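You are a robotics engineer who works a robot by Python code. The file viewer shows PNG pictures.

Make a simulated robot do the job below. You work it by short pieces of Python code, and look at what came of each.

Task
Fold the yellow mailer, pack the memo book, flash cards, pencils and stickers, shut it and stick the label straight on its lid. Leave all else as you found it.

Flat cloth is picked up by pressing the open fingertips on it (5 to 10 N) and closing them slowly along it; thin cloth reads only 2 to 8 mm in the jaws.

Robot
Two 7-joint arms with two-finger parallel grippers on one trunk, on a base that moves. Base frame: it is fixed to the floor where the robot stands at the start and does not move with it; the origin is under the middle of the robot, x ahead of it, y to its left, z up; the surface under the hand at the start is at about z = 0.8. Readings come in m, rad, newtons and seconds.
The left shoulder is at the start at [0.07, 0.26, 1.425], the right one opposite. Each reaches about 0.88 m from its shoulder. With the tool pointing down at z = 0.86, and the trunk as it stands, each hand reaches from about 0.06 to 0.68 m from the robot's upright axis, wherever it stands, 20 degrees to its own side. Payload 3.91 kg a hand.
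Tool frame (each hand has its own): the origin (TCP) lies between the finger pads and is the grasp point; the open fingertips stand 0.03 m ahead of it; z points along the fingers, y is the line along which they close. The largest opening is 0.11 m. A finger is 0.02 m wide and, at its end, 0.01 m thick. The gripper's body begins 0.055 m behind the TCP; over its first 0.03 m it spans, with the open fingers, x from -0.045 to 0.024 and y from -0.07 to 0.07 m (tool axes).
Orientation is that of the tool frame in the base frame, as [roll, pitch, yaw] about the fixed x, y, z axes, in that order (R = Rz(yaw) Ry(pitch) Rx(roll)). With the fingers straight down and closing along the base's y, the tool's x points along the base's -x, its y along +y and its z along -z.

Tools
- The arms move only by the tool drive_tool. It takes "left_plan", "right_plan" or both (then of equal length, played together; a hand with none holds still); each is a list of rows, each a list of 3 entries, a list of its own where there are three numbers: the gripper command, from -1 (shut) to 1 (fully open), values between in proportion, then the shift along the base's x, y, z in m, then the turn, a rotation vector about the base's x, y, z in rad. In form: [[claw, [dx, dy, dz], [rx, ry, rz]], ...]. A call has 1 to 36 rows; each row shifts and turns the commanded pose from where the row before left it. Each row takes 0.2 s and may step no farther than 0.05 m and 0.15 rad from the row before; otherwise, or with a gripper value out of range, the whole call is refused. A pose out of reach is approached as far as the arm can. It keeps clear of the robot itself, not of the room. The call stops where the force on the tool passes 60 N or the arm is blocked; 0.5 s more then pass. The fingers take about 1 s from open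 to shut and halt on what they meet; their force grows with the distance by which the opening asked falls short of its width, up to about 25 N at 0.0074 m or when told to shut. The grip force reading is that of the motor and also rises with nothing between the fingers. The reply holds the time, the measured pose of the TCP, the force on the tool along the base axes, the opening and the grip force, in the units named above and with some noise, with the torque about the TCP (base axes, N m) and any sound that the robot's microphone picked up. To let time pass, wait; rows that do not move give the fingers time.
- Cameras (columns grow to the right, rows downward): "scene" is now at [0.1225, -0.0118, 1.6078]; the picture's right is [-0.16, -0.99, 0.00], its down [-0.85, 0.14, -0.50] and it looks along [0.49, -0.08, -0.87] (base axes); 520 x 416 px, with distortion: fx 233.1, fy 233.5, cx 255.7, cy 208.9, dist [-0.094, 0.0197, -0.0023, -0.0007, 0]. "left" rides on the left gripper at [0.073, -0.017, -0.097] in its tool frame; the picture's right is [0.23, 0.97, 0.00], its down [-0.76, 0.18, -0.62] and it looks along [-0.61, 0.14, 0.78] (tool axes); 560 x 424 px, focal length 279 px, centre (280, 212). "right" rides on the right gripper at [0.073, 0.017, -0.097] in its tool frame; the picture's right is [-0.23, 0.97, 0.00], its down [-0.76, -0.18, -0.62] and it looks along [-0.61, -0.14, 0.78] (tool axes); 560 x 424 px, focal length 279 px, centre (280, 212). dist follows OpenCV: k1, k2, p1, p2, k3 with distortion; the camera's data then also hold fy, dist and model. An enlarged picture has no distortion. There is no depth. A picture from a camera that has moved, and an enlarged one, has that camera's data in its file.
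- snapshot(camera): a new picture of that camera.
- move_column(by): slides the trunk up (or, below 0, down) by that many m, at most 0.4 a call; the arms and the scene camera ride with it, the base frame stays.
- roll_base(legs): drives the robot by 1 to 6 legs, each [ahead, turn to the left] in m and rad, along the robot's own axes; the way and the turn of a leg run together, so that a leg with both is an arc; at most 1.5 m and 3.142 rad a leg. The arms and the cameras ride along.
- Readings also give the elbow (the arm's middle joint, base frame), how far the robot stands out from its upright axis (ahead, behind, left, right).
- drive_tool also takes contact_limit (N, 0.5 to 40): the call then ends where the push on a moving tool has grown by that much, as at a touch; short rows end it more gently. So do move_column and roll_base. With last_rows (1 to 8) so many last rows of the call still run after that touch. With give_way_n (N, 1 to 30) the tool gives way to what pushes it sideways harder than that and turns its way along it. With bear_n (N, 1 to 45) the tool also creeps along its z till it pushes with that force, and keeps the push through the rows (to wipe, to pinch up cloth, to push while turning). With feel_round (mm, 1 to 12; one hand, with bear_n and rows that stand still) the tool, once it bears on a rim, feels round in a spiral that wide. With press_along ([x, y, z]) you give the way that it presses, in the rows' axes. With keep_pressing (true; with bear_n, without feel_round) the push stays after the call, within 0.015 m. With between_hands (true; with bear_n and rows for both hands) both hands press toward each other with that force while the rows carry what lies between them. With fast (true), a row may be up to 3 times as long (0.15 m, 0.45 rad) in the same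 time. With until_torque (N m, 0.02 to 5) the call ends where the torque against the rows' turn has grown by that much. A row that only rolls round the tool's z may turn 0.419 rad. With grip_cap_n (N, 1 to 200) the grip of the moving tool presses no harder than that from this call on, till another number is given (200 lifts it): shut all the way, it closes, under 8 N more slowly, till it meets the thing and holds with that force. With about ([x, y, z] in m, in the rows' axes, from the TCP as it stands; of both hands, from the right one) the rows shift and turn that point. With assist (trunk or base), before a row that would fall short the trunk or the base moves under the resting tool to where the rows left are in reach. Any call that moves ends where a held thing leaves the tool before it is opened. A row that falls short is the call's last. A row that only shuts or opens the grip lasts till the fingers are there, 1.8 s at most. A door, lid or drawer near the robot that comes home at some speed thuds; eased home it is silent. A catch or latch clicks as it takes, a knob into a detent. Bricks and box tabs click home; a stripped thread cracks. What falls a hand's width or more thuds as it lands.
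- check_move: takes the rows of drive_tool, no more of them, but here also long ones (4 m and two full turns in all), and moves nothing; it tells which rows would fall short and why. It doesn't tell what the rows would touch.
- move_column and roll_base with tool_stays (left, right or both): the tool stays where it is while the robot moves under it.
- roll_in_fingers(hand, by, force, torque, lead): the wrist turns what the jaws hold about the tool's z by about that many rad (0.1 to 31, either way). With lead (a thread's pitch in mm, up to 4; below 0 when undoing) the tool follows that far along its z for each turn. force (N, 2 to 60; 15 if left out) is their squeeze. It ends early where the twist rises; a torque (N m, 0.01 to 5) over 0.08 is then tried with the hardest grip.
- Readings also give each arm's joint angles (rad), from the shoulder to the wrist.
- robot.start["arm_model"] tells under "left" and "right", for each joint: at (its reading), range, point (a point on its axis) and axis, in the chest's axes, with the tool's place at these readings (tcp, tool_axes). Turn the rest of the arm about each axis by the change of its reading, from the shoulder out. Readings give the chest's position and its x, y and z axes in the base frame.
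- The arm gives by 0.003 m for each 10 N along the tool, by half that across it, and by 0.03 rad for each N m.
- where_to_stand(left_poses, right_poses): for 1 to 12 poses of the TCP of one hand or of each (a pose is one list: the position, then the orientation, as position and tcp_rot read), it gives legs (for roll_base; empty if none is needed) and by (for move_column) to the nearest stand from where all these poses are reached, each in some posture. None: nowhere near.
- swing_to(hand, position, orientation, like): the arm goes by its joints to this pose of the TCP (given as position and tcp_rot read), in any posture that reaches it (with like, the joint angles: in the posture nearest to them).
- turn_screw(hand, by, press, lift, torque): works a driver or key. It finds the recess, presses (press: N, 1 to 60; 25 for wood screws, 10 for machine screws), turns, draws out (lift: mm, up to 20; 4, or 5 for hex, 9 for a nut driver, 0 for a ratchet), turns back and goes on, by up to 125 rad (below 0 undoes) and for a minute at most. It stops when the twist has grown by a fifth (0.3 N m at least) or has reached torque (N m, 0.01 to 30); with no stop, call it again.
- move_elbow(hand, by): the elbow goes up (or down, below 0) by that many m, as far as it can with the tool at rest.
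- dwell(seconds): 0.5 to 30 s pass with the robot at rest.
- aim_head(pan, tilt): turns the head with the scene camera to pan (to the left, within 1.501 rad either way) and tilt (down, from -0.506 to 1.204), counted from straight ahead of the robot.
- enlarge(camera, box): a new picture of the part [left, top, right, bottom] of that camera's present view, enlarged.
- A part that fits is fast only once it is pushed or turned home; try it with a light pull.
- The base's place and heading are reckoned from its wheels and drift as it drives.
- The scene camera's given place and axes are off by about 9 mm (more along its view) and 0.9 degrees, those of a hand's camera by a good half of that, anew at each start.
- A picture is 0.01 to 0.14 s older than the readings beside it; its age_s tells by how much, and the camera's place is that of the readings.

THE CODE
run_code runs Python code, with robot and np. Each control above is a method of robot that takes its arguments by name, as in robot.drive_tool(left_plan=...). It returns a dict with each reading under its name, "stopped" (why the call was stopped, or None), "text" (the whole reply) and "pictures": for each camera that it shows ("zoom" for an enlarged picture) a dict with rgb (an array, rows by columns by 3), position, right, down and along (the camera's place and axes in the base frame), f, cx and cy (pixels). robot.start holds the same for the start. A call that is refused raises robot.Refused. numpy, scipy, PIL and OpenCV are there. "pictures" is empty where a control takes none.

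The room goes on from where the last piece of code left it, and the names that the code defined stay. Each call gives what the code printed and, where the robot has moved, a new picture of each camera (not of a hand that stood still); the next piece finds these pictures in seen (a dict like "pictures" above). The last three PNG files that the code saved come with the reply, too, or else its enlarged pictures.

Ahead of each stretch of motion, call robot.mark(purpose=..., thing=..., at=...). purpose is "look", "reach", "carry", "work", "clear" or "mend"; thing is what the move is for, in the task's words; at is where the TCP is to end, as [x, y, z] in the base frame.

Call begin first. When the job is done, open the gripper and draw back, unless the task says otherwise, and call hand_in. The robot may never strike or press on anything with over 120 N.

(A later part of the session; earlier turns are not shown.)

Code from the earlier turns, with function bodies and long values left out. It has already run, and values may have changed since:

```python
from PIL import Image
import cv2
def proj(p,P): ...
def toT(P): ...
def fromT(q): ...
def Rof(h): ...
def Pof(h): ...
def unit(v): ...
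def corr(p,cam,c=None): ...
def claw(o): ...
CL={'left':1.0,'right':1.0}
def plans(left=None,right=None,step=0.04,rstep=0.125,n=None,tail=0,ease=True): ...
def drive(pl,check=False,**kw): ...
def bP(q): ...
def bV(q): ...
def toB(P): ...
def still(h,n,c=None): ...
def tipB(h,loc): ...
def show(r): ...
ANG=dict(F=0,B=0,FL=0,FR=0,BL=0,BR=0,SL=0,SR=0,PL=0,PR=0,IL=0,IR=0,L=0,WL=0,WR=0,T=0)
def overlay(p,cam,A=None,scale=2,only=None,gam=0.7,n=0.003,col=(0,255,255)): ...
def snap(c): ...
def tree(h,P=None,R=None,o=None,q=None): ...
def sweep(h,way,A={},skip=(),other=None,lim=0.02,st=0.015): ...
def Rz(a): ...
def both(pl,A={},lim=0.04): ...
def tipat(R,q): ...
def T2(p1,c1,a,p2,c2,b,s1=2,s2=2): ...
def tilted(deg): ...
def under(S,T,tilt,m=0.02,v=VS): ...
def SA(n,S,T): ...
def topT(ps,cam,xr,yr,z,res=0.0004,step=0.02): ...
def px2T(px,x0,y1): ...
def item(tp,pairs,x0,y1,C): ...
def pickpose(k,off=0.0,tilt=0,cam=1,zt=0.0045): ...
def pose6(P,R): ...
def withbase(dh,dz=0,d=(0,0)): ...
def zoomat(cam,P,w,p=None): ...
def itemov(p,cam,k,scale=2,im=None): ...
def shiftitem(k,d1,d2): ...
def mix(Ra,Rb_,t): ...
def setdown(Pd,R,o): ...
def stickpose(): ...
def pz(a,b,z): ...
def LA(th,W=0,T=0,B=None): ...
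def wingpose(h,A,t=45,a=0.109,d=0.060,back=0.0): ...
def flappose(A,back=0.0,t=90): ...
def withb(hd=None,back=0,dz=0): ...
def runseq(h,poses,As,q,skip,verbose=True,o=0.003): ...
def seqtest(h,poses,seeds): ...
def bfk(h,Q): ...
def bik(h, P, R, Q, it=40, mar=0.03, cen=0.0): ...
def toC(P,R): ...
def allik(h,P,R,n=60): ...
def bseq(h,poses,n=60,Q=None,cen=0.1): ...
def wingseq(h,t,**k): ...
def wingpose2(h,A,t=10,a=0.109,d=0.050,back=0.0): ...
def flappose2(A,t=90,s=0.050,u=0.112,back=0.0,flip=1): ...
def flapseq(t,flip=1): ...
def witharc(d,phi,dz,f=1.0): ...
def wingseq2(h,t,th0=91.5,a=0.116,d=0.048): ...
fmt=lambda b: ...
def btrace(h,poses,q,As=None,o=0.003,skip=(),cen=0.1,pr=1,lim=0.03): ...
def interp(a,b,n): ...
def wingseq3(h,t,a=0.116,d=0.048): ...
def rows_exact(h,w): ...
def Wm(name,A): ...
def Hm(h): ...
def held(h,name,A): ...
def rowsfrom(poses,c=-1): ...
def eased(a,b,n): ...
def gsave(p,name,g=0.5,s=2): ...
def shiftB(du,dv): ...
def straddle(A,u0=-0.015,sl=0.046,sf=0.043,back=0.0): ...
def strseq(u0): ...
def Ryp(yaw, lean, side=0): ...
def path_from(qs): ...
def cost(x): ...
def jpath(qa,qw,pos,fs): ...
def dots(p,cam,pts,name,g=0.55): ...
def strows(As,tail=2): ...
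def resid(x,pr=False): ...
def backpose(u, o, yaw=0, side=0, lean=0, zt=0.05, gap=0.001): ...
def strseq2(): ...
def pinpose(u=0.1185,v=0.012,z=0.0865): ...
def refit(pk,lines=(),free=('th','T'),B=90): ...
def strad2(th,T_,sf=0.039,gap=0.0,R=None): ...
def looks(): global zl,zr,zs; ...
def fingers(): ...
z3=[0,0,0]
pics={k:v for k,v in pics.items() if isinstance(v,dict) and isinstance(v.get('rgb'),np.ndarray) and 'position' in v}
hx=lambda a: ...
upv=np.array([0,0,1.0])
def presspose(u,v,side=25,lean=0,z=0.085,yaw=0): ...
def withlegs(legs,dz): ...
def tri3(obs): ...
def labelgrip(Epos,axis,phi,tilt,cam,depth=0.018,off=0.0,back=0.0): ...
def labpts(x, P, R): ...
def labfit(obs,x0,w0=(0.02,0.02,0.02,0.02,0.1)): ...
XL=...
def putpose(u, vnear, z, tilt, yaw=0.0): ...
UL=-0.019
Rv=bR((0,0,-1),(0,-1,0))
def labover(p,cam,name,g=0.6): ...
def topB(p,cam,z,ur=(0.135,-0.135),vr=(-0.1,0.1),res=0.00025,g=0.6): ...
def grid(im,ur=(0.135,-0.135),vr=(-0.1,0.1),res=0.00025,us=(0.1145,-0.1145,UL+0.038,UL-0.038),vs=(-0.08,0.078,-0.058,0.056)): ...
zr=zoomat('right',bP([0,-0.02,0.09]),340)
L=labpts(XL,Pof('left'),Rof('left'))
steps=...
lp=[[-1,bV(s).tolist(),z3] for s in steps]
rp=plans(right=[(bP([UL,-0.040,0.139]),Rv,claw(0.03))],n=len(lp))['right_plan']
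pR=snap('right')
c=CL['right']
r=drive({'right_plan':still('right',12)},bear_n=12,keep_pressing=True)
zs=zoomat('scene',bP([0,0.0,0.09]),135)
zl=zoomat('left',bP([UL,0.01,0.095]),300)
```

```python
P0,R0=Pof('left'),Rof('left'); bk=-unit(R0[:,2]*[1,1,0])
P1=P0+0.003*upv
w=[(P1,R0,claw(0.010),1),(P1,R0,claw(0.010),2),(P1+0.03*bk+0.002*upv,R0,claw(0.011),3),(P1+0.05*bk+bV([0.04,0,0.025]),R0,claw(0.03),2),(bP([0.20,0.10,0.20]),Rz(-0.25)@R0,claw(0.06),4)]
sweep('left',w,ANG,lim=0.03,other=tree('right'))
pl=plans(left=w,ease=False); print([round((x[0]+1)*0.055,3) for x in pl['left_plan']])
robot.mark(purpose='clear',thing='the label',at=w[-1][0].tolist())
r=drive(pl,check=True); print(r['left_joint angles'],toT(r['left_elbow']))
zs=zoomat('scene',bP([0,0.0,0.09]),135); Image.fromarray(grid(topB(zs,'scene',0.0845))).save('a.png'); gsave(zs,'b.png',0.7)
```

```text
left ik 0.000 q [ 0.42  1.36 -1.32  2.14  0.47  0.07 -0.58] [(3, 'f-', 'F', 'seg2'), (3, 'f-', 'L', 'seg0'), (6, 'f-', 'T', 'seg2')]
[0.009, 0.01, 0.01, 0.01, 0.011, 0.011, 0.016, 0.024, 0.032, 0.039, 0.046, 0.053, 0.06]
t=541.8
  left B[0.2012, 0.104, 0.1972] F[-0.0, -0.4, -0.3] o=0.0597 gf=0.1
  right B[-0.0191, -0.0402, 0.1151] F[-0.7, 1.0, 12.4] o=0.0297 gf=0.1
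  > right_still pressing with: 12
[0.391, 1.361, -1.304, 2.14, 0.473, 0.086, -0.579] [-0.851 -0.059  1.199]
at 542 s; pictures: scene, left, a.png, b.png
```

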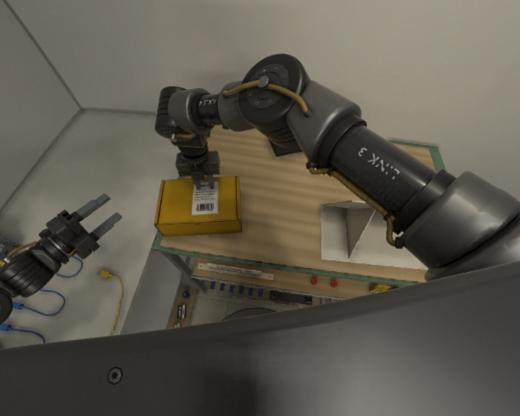

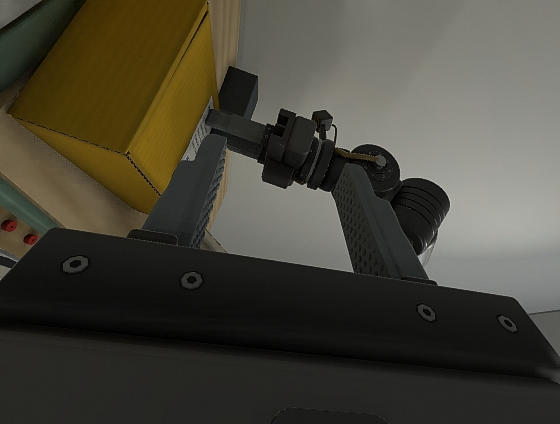

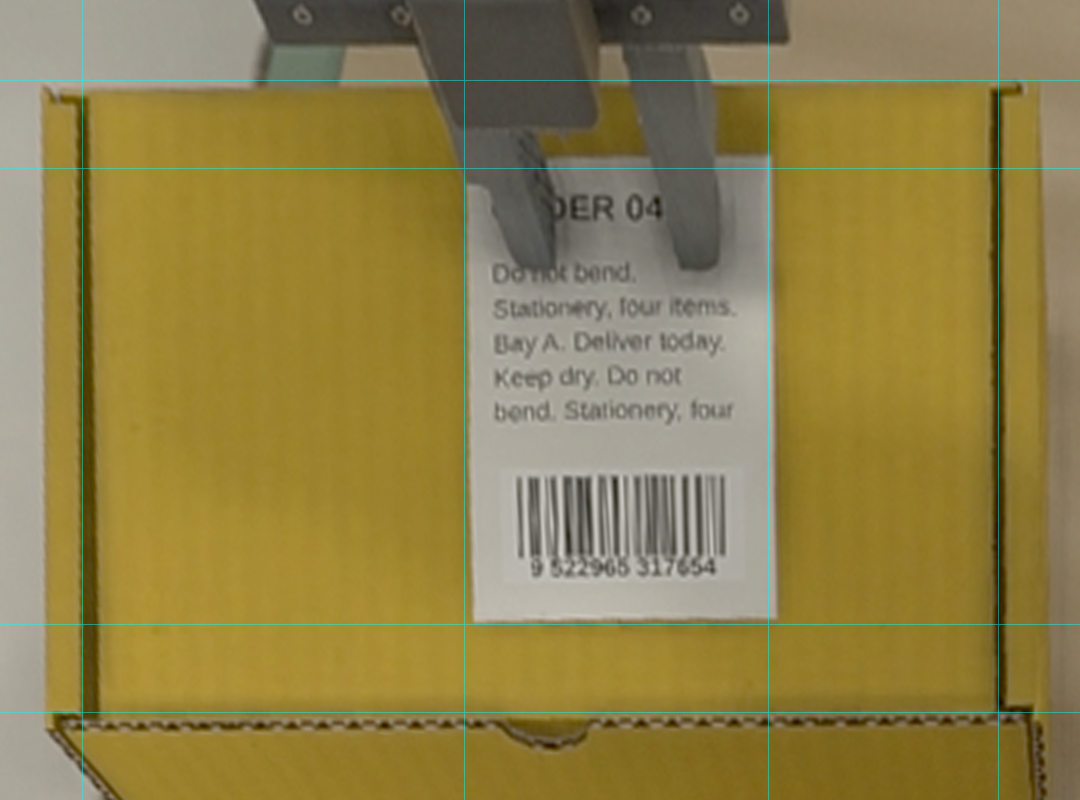

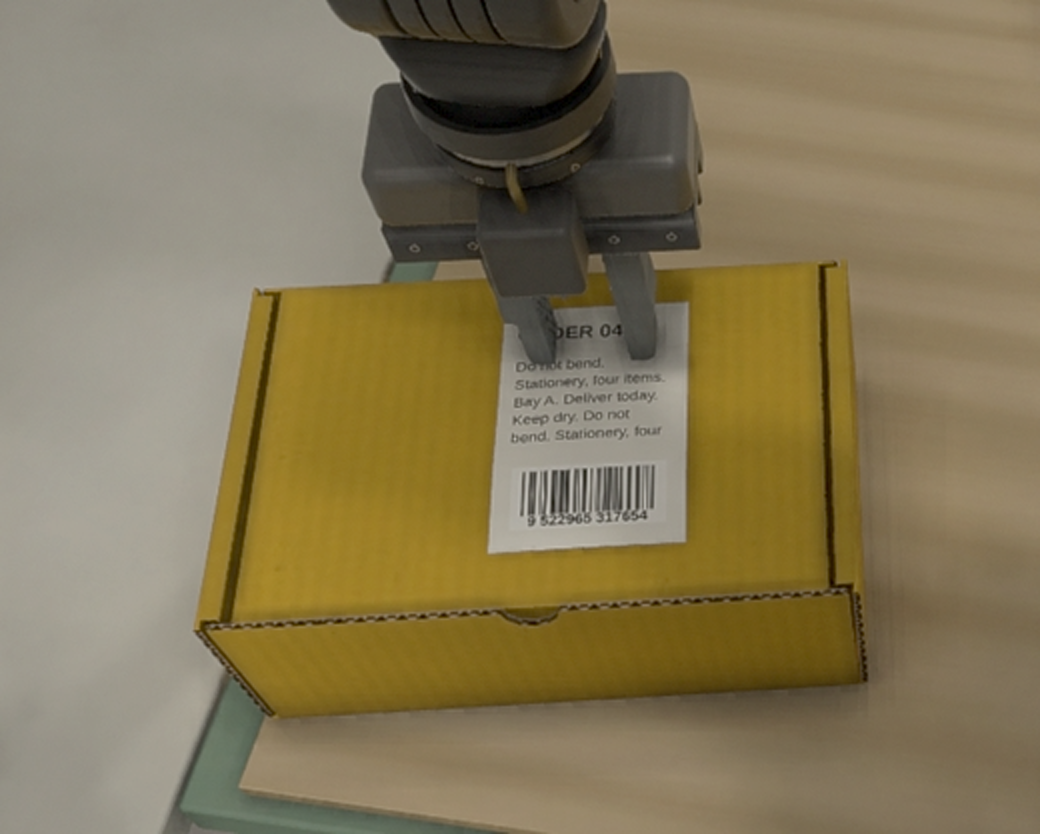

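```python
def step_press(v,ztip):
    P=Pof('right'); c=CL['right']; b=toB(P)
    robot.mark(purpose='work',thing='the label',at=bP([UL-0.001,v,ztip+0.03]).tolist())
    w=[(P+0.007*upv+bV([0,0.002,0]),Rv,c,1),(bP([UL-0.001,(b[1]+v)/2,ztip+0.041]),Rv,c,1),(bP([UL-0.001,v-0.002,ztip+0.038]),Rv,c,1),(bP([UL-0.001,v,ztip+0.0325]),Rv,c,1)]
    drive(plans(right=w,ease=False),check=True)
    r=drive({'right_plan':still('right',13)},bear_n=14,keep_pressing=True); print(tipB('right',(0,0,0.03)).round(4),r['right_ft_torque'],r['right_joint angles'])
step_press(-0.003,0.0842)
step_press(0.038,0.0832)
zs=zoomat('scene',bP([0,0.0,0.09]),135); gsave(zs,'a.png',0.7)
```

```text
t=543.2
  left B[0.2026, 0.1024, 0.1983] F[-0.6, -0.1, 0.7] o=0.0597 gf=0.1
  right B[-0.0212, -0.0024, 0.1164] F[0.9, -0.2, 0.8] o=0.0299 gf=0.0
t=545.9
  left B[0.2022, 0.103, 0.198] F[-0.0, 0.1, 0.0] o=0.0597 gf=0.1
  right B[-0.021, -0.0022, 0.114] F[0.1, -1.4, 13.3] o=0.0298 gf=0.0
  > right_still pressing with: 14
[-0.021 -0.002  0.084] [-0.06, -0.16, -0.02] [1.56, -0.328, -2.072, 1.028, -1.131, 0.234, -0.073]
t=547.2
  left B[0.2025, 0.1033, 0.1988] F[0.4, -0.4, -0.3] o=0.0597 gf=0.0
  right B[-0.0216, 0.0362, 0.1149] F[0.6, 0.2, -0.1] o=0.0299 gf=0.1
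t=549.9
  left B[0.2015, 0.1041, 0.1994] F[-0.1, 0.1, -0.1] o=0.0597 gf=0.1
  right B[-0.0218, 0.0386, 0.1133] F[-1.9, 0.5, 13.1] o=0.0299 gf=0.0
  > right_still pressing with: 14
[-0.022  0.039  0.083] [-0.11, -0.08, -0.02] [1.553, -0.293, -2.005, 1.206, -1.161, 0.138, 0.054]
at 550 s; pictures: scene, right, a.png
```

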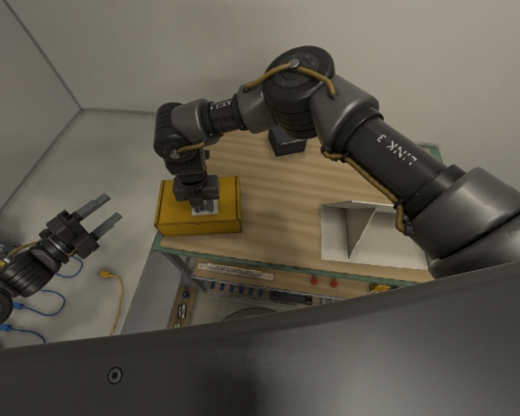

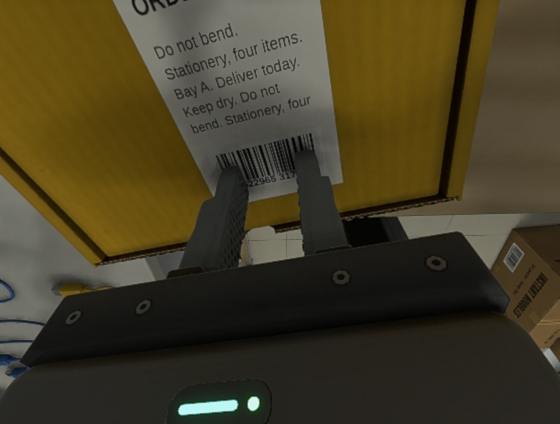

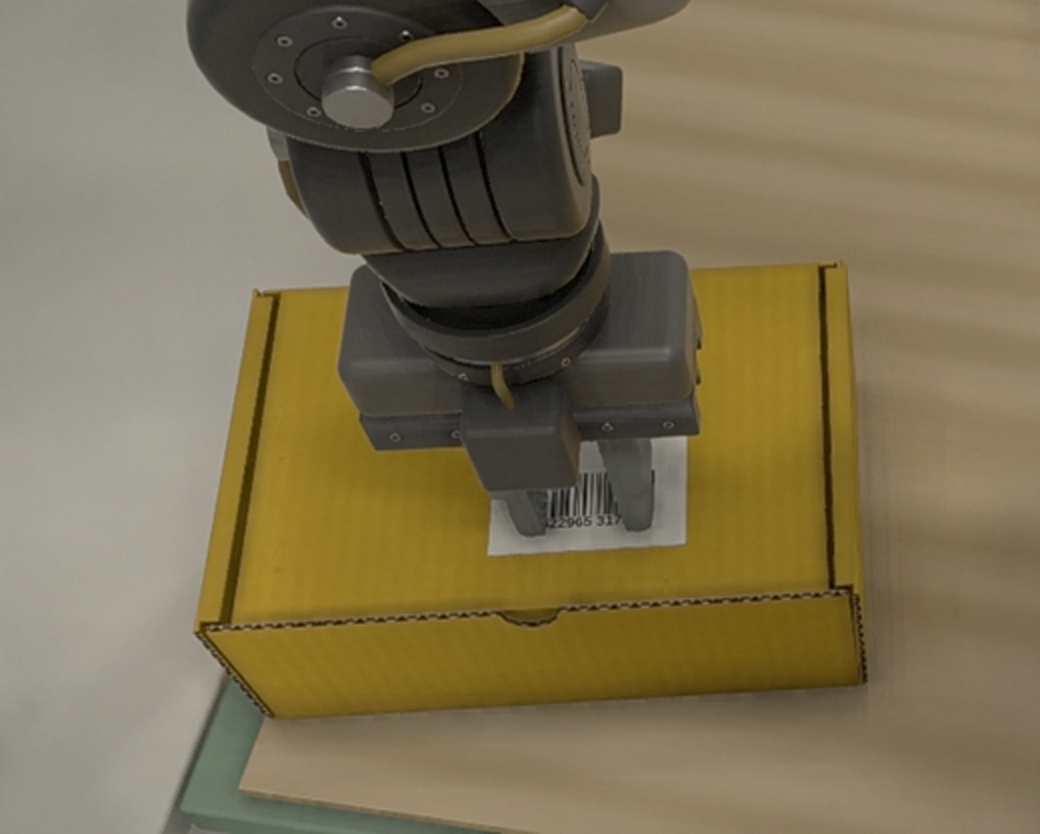

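```python
P=Pof('right'); Re=Rz(-0.7)@Rv
w=[(P+0.03*upv,Rv,CL['right'],1.5),(bP([-0.07,0.04,0.22]),mix(Rv,Re,0.4),claw(0.07)),(bP([-0.17,0.03,0.28]),Re,1.0)]
sweep('right',w,ANG,skip=('L',),lim=0.07)
pl=plans(right=w); n=len(pl['right_plan']); pl['left_plan']=[[float(c),z3,z3] for c in np.minimum(np.linspace(CL['left'],1.6,n+1)[1:],1)]
robot.mark(purpose='clear',thing='the labelled mailer',at=w[-1][0].tolist())
r=drive(pl,check=True)
zs=zoomat('scene',bP([0,0.0,0.07]),125); gsave(zs,'a.png',0.7); Image.fromarray(grid(topB(zs,'scene',0.084))).save('b.png')
zl=zoomat('left',bP([UL,-0.01,0.085]),130); gsave(zl,'c.png',0.55)
```

```text
right ik 0.000 q [ 1.81  0.17 -1.71  1.8  -1.43  0.21  0.84] [(32, 'f+', 'T', 'seg0'), (32, 'f-', 'T', 'seg0'), (33, 'f+', 'F', 'seg0'), (33, 'f-', 'F', 'seg0')]
t=552.2
  left B[0.202, 0.1017, 0.1989] F[0.2, 0.8, 0.9] o=0.1097 gf=0.2
  right B[-0.1672, 0.0279, 0.2806] F[-0.1, 0.5, 0.5] o=0.1098 gf=0.1
at 552 s; pictures: scene, right, left, a.png, b.png, c.png
```

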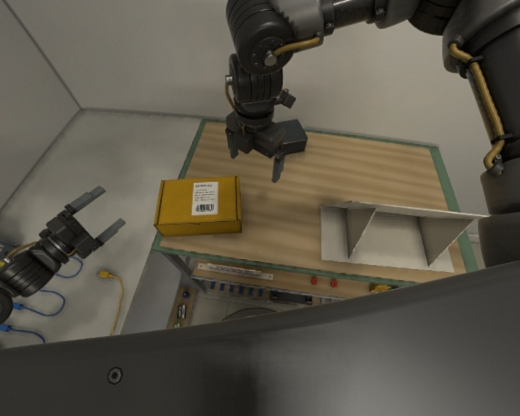

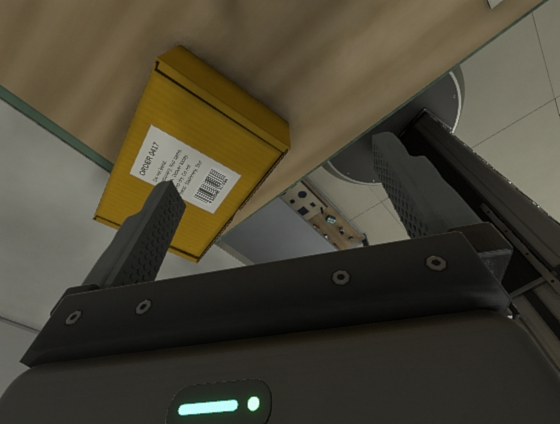

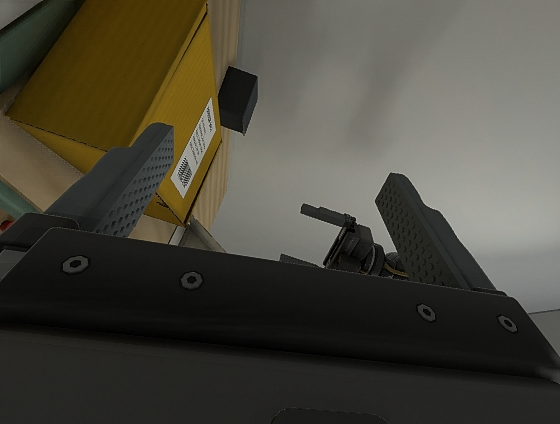

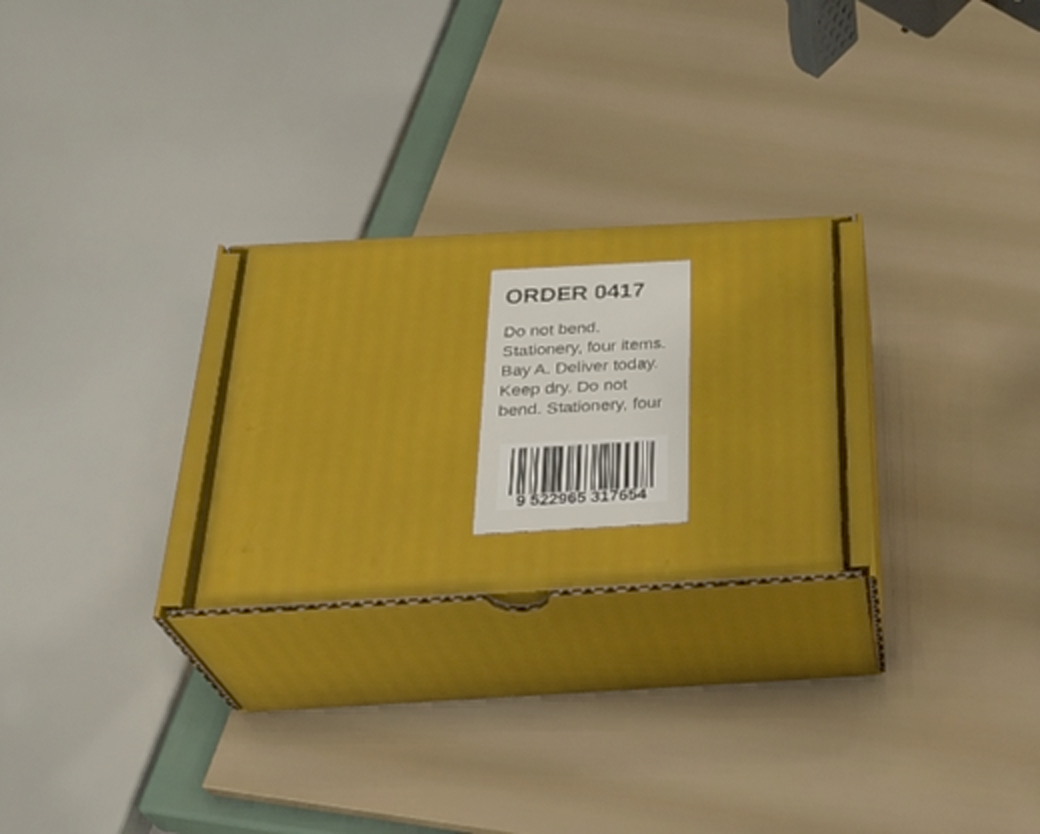

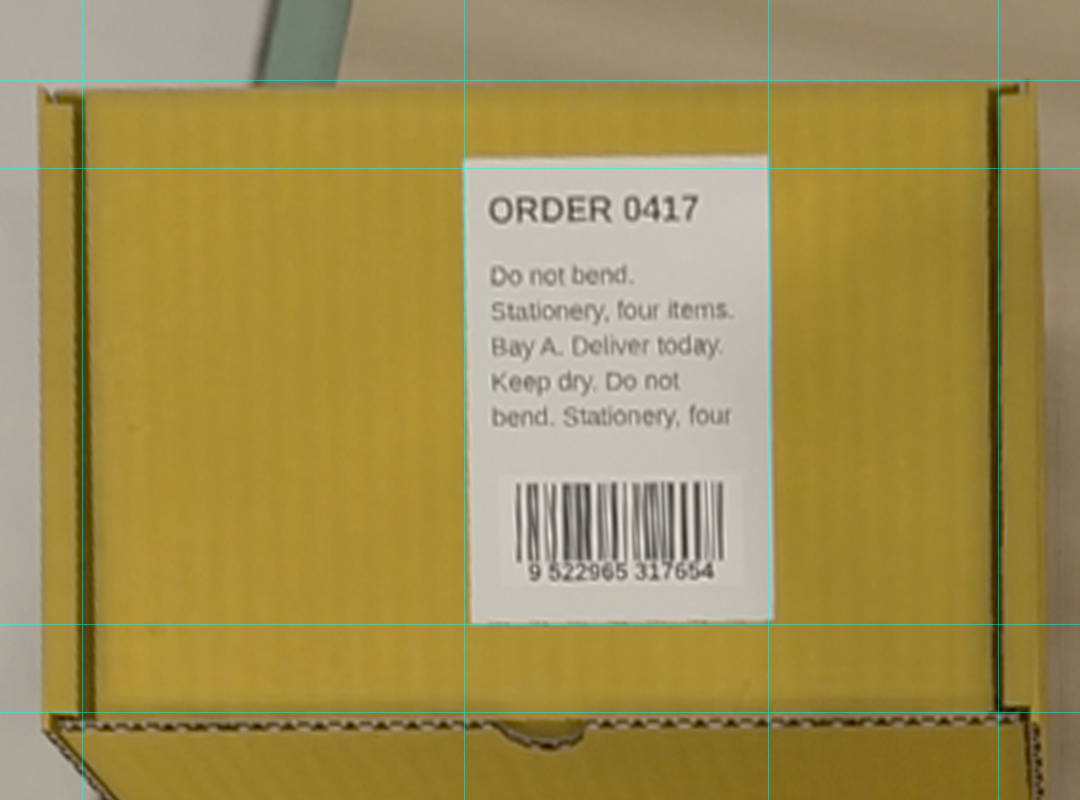

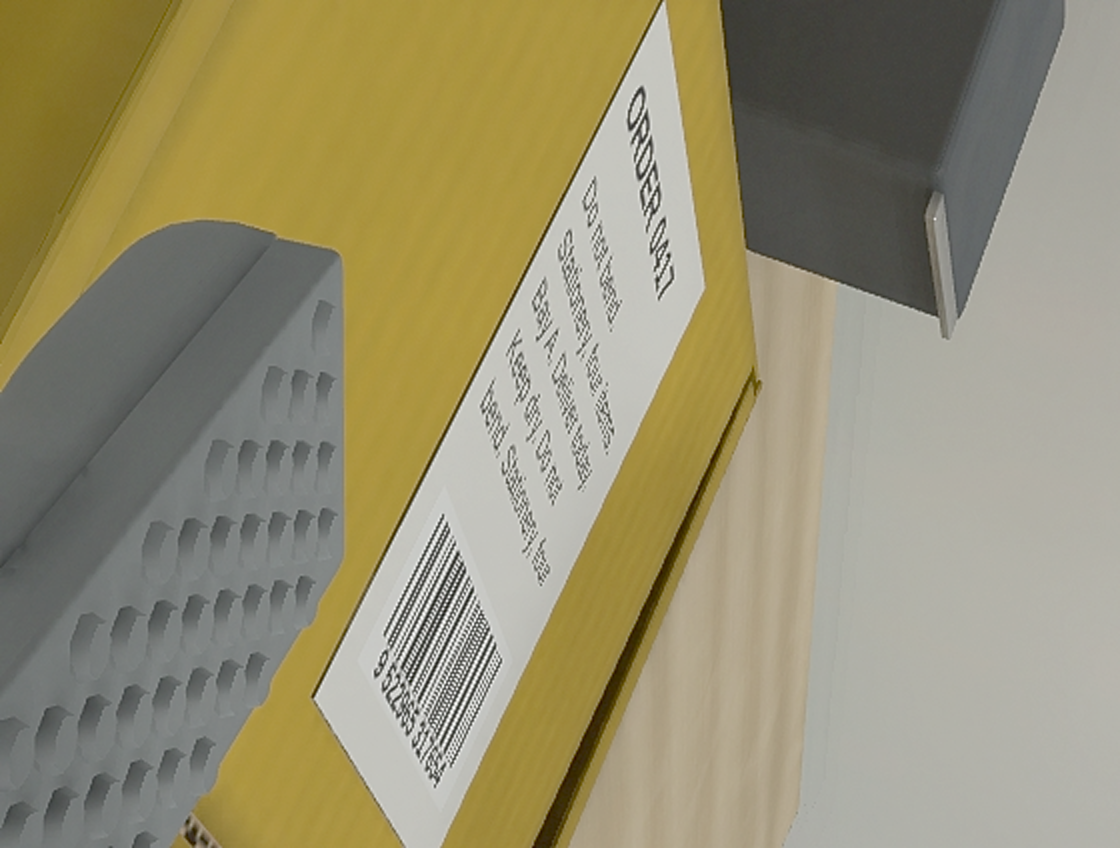

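```python
z_before=zoomat('right',bP([0,0,0.06]),230)
r=show(robot.dwell(seconds=6))
z_after=zoomat('right',bP([0,0,0.06]),230); Image.fromarray(overlay(z_after,'right',ANG,gam=0.6,n=0.0015,only=['F','L','SL','SR'])).save('a.png')
def topTT(p,z,xr=(-1.15,0.5),yr=(0.0,0.95),res=0.0015):
    X,Y=np.meshgrid(np.arange(xr[0],xr[1],res),np.arange(yr[1],yr[0],-res)); M=np.array([fromT(e_) for e_ in np.eye(3)])
    uv,_=proj(corr(p,'scene'),np.stack([X,Y,np.full_like(X,z)],-1).reshape(-1,3)@M)
    return cv2.remap(p['rgb'],uv[:,0].reshape(X.shape).astype('f4'),uv[:,1].reshape(X.shape).astype('f4'),cv2.INTER_CUBIC)
now=snap('scene')
Image.fromarray(topTT(pics['start.scene'],0.805)).save('b.png'); Image.fromarray(topTT(now,0.805)).save('c.png')
```

```text
t=558.2
  left B[0.202, 0.1014, 0.1974] F[-0.0, 0.0, 0.0] o=0.1097 gf=0.1
  right B[-0.1673, 0.0277, 0.2804] F[-0.0, -0.1, -0.1] o=0.1098 gf=0.1
at 558 s; pictures: scene, a.png, b.png, c.png
```

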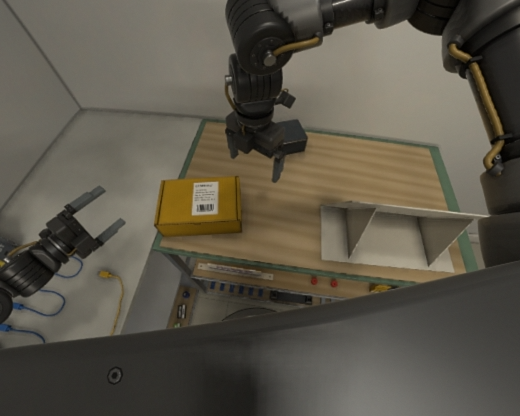

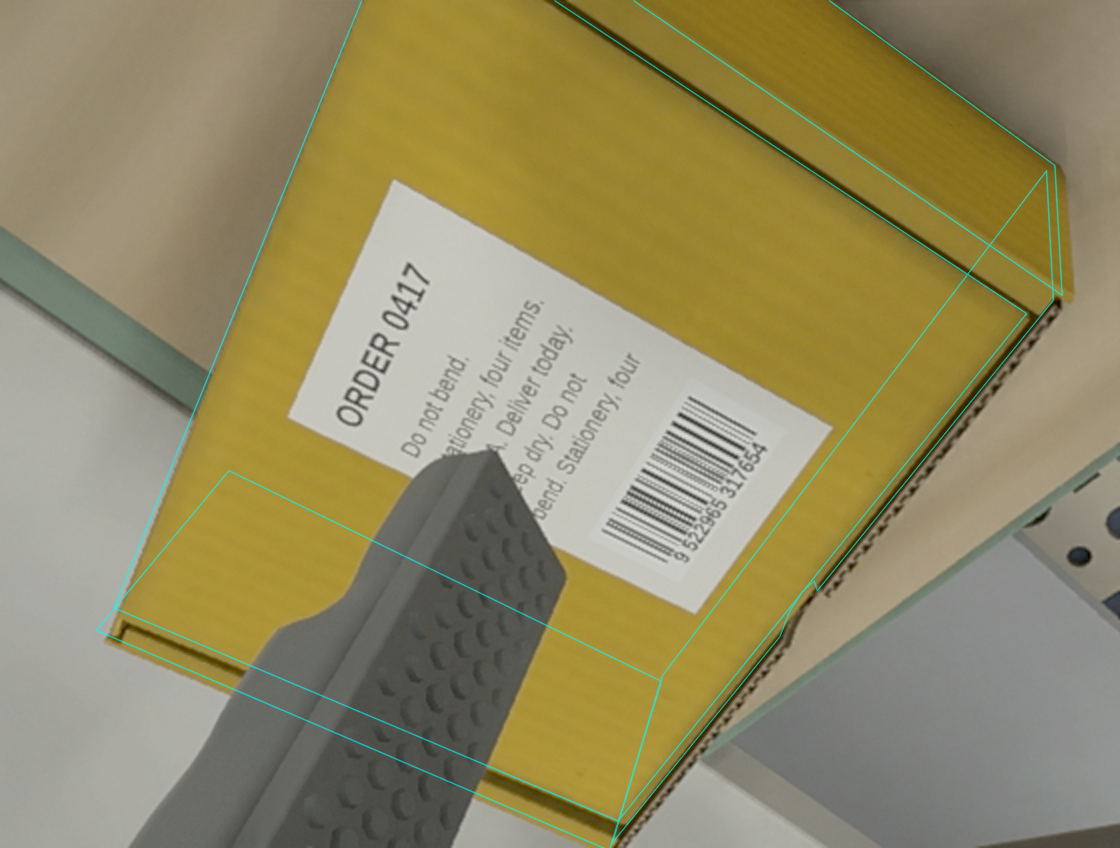

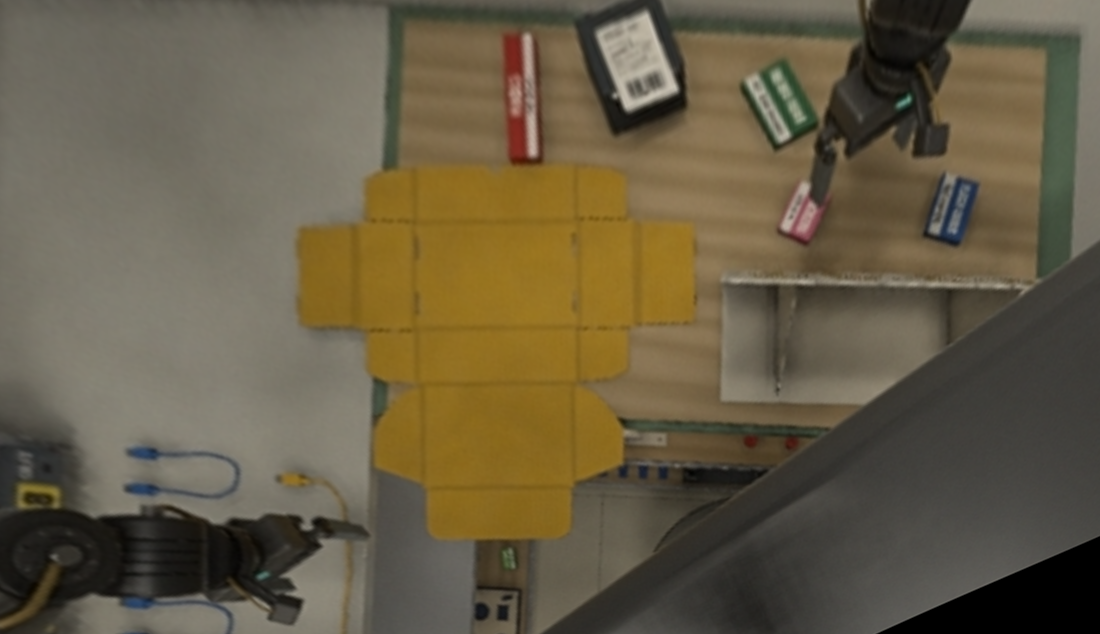

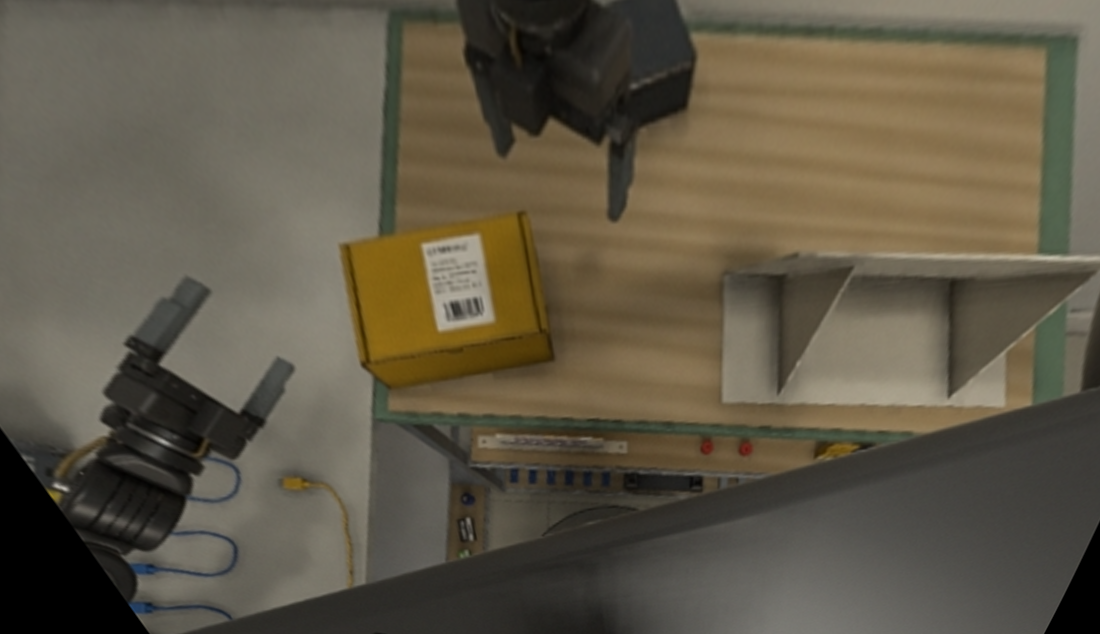

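Request:
hand_in()

```text
Handed in.
```

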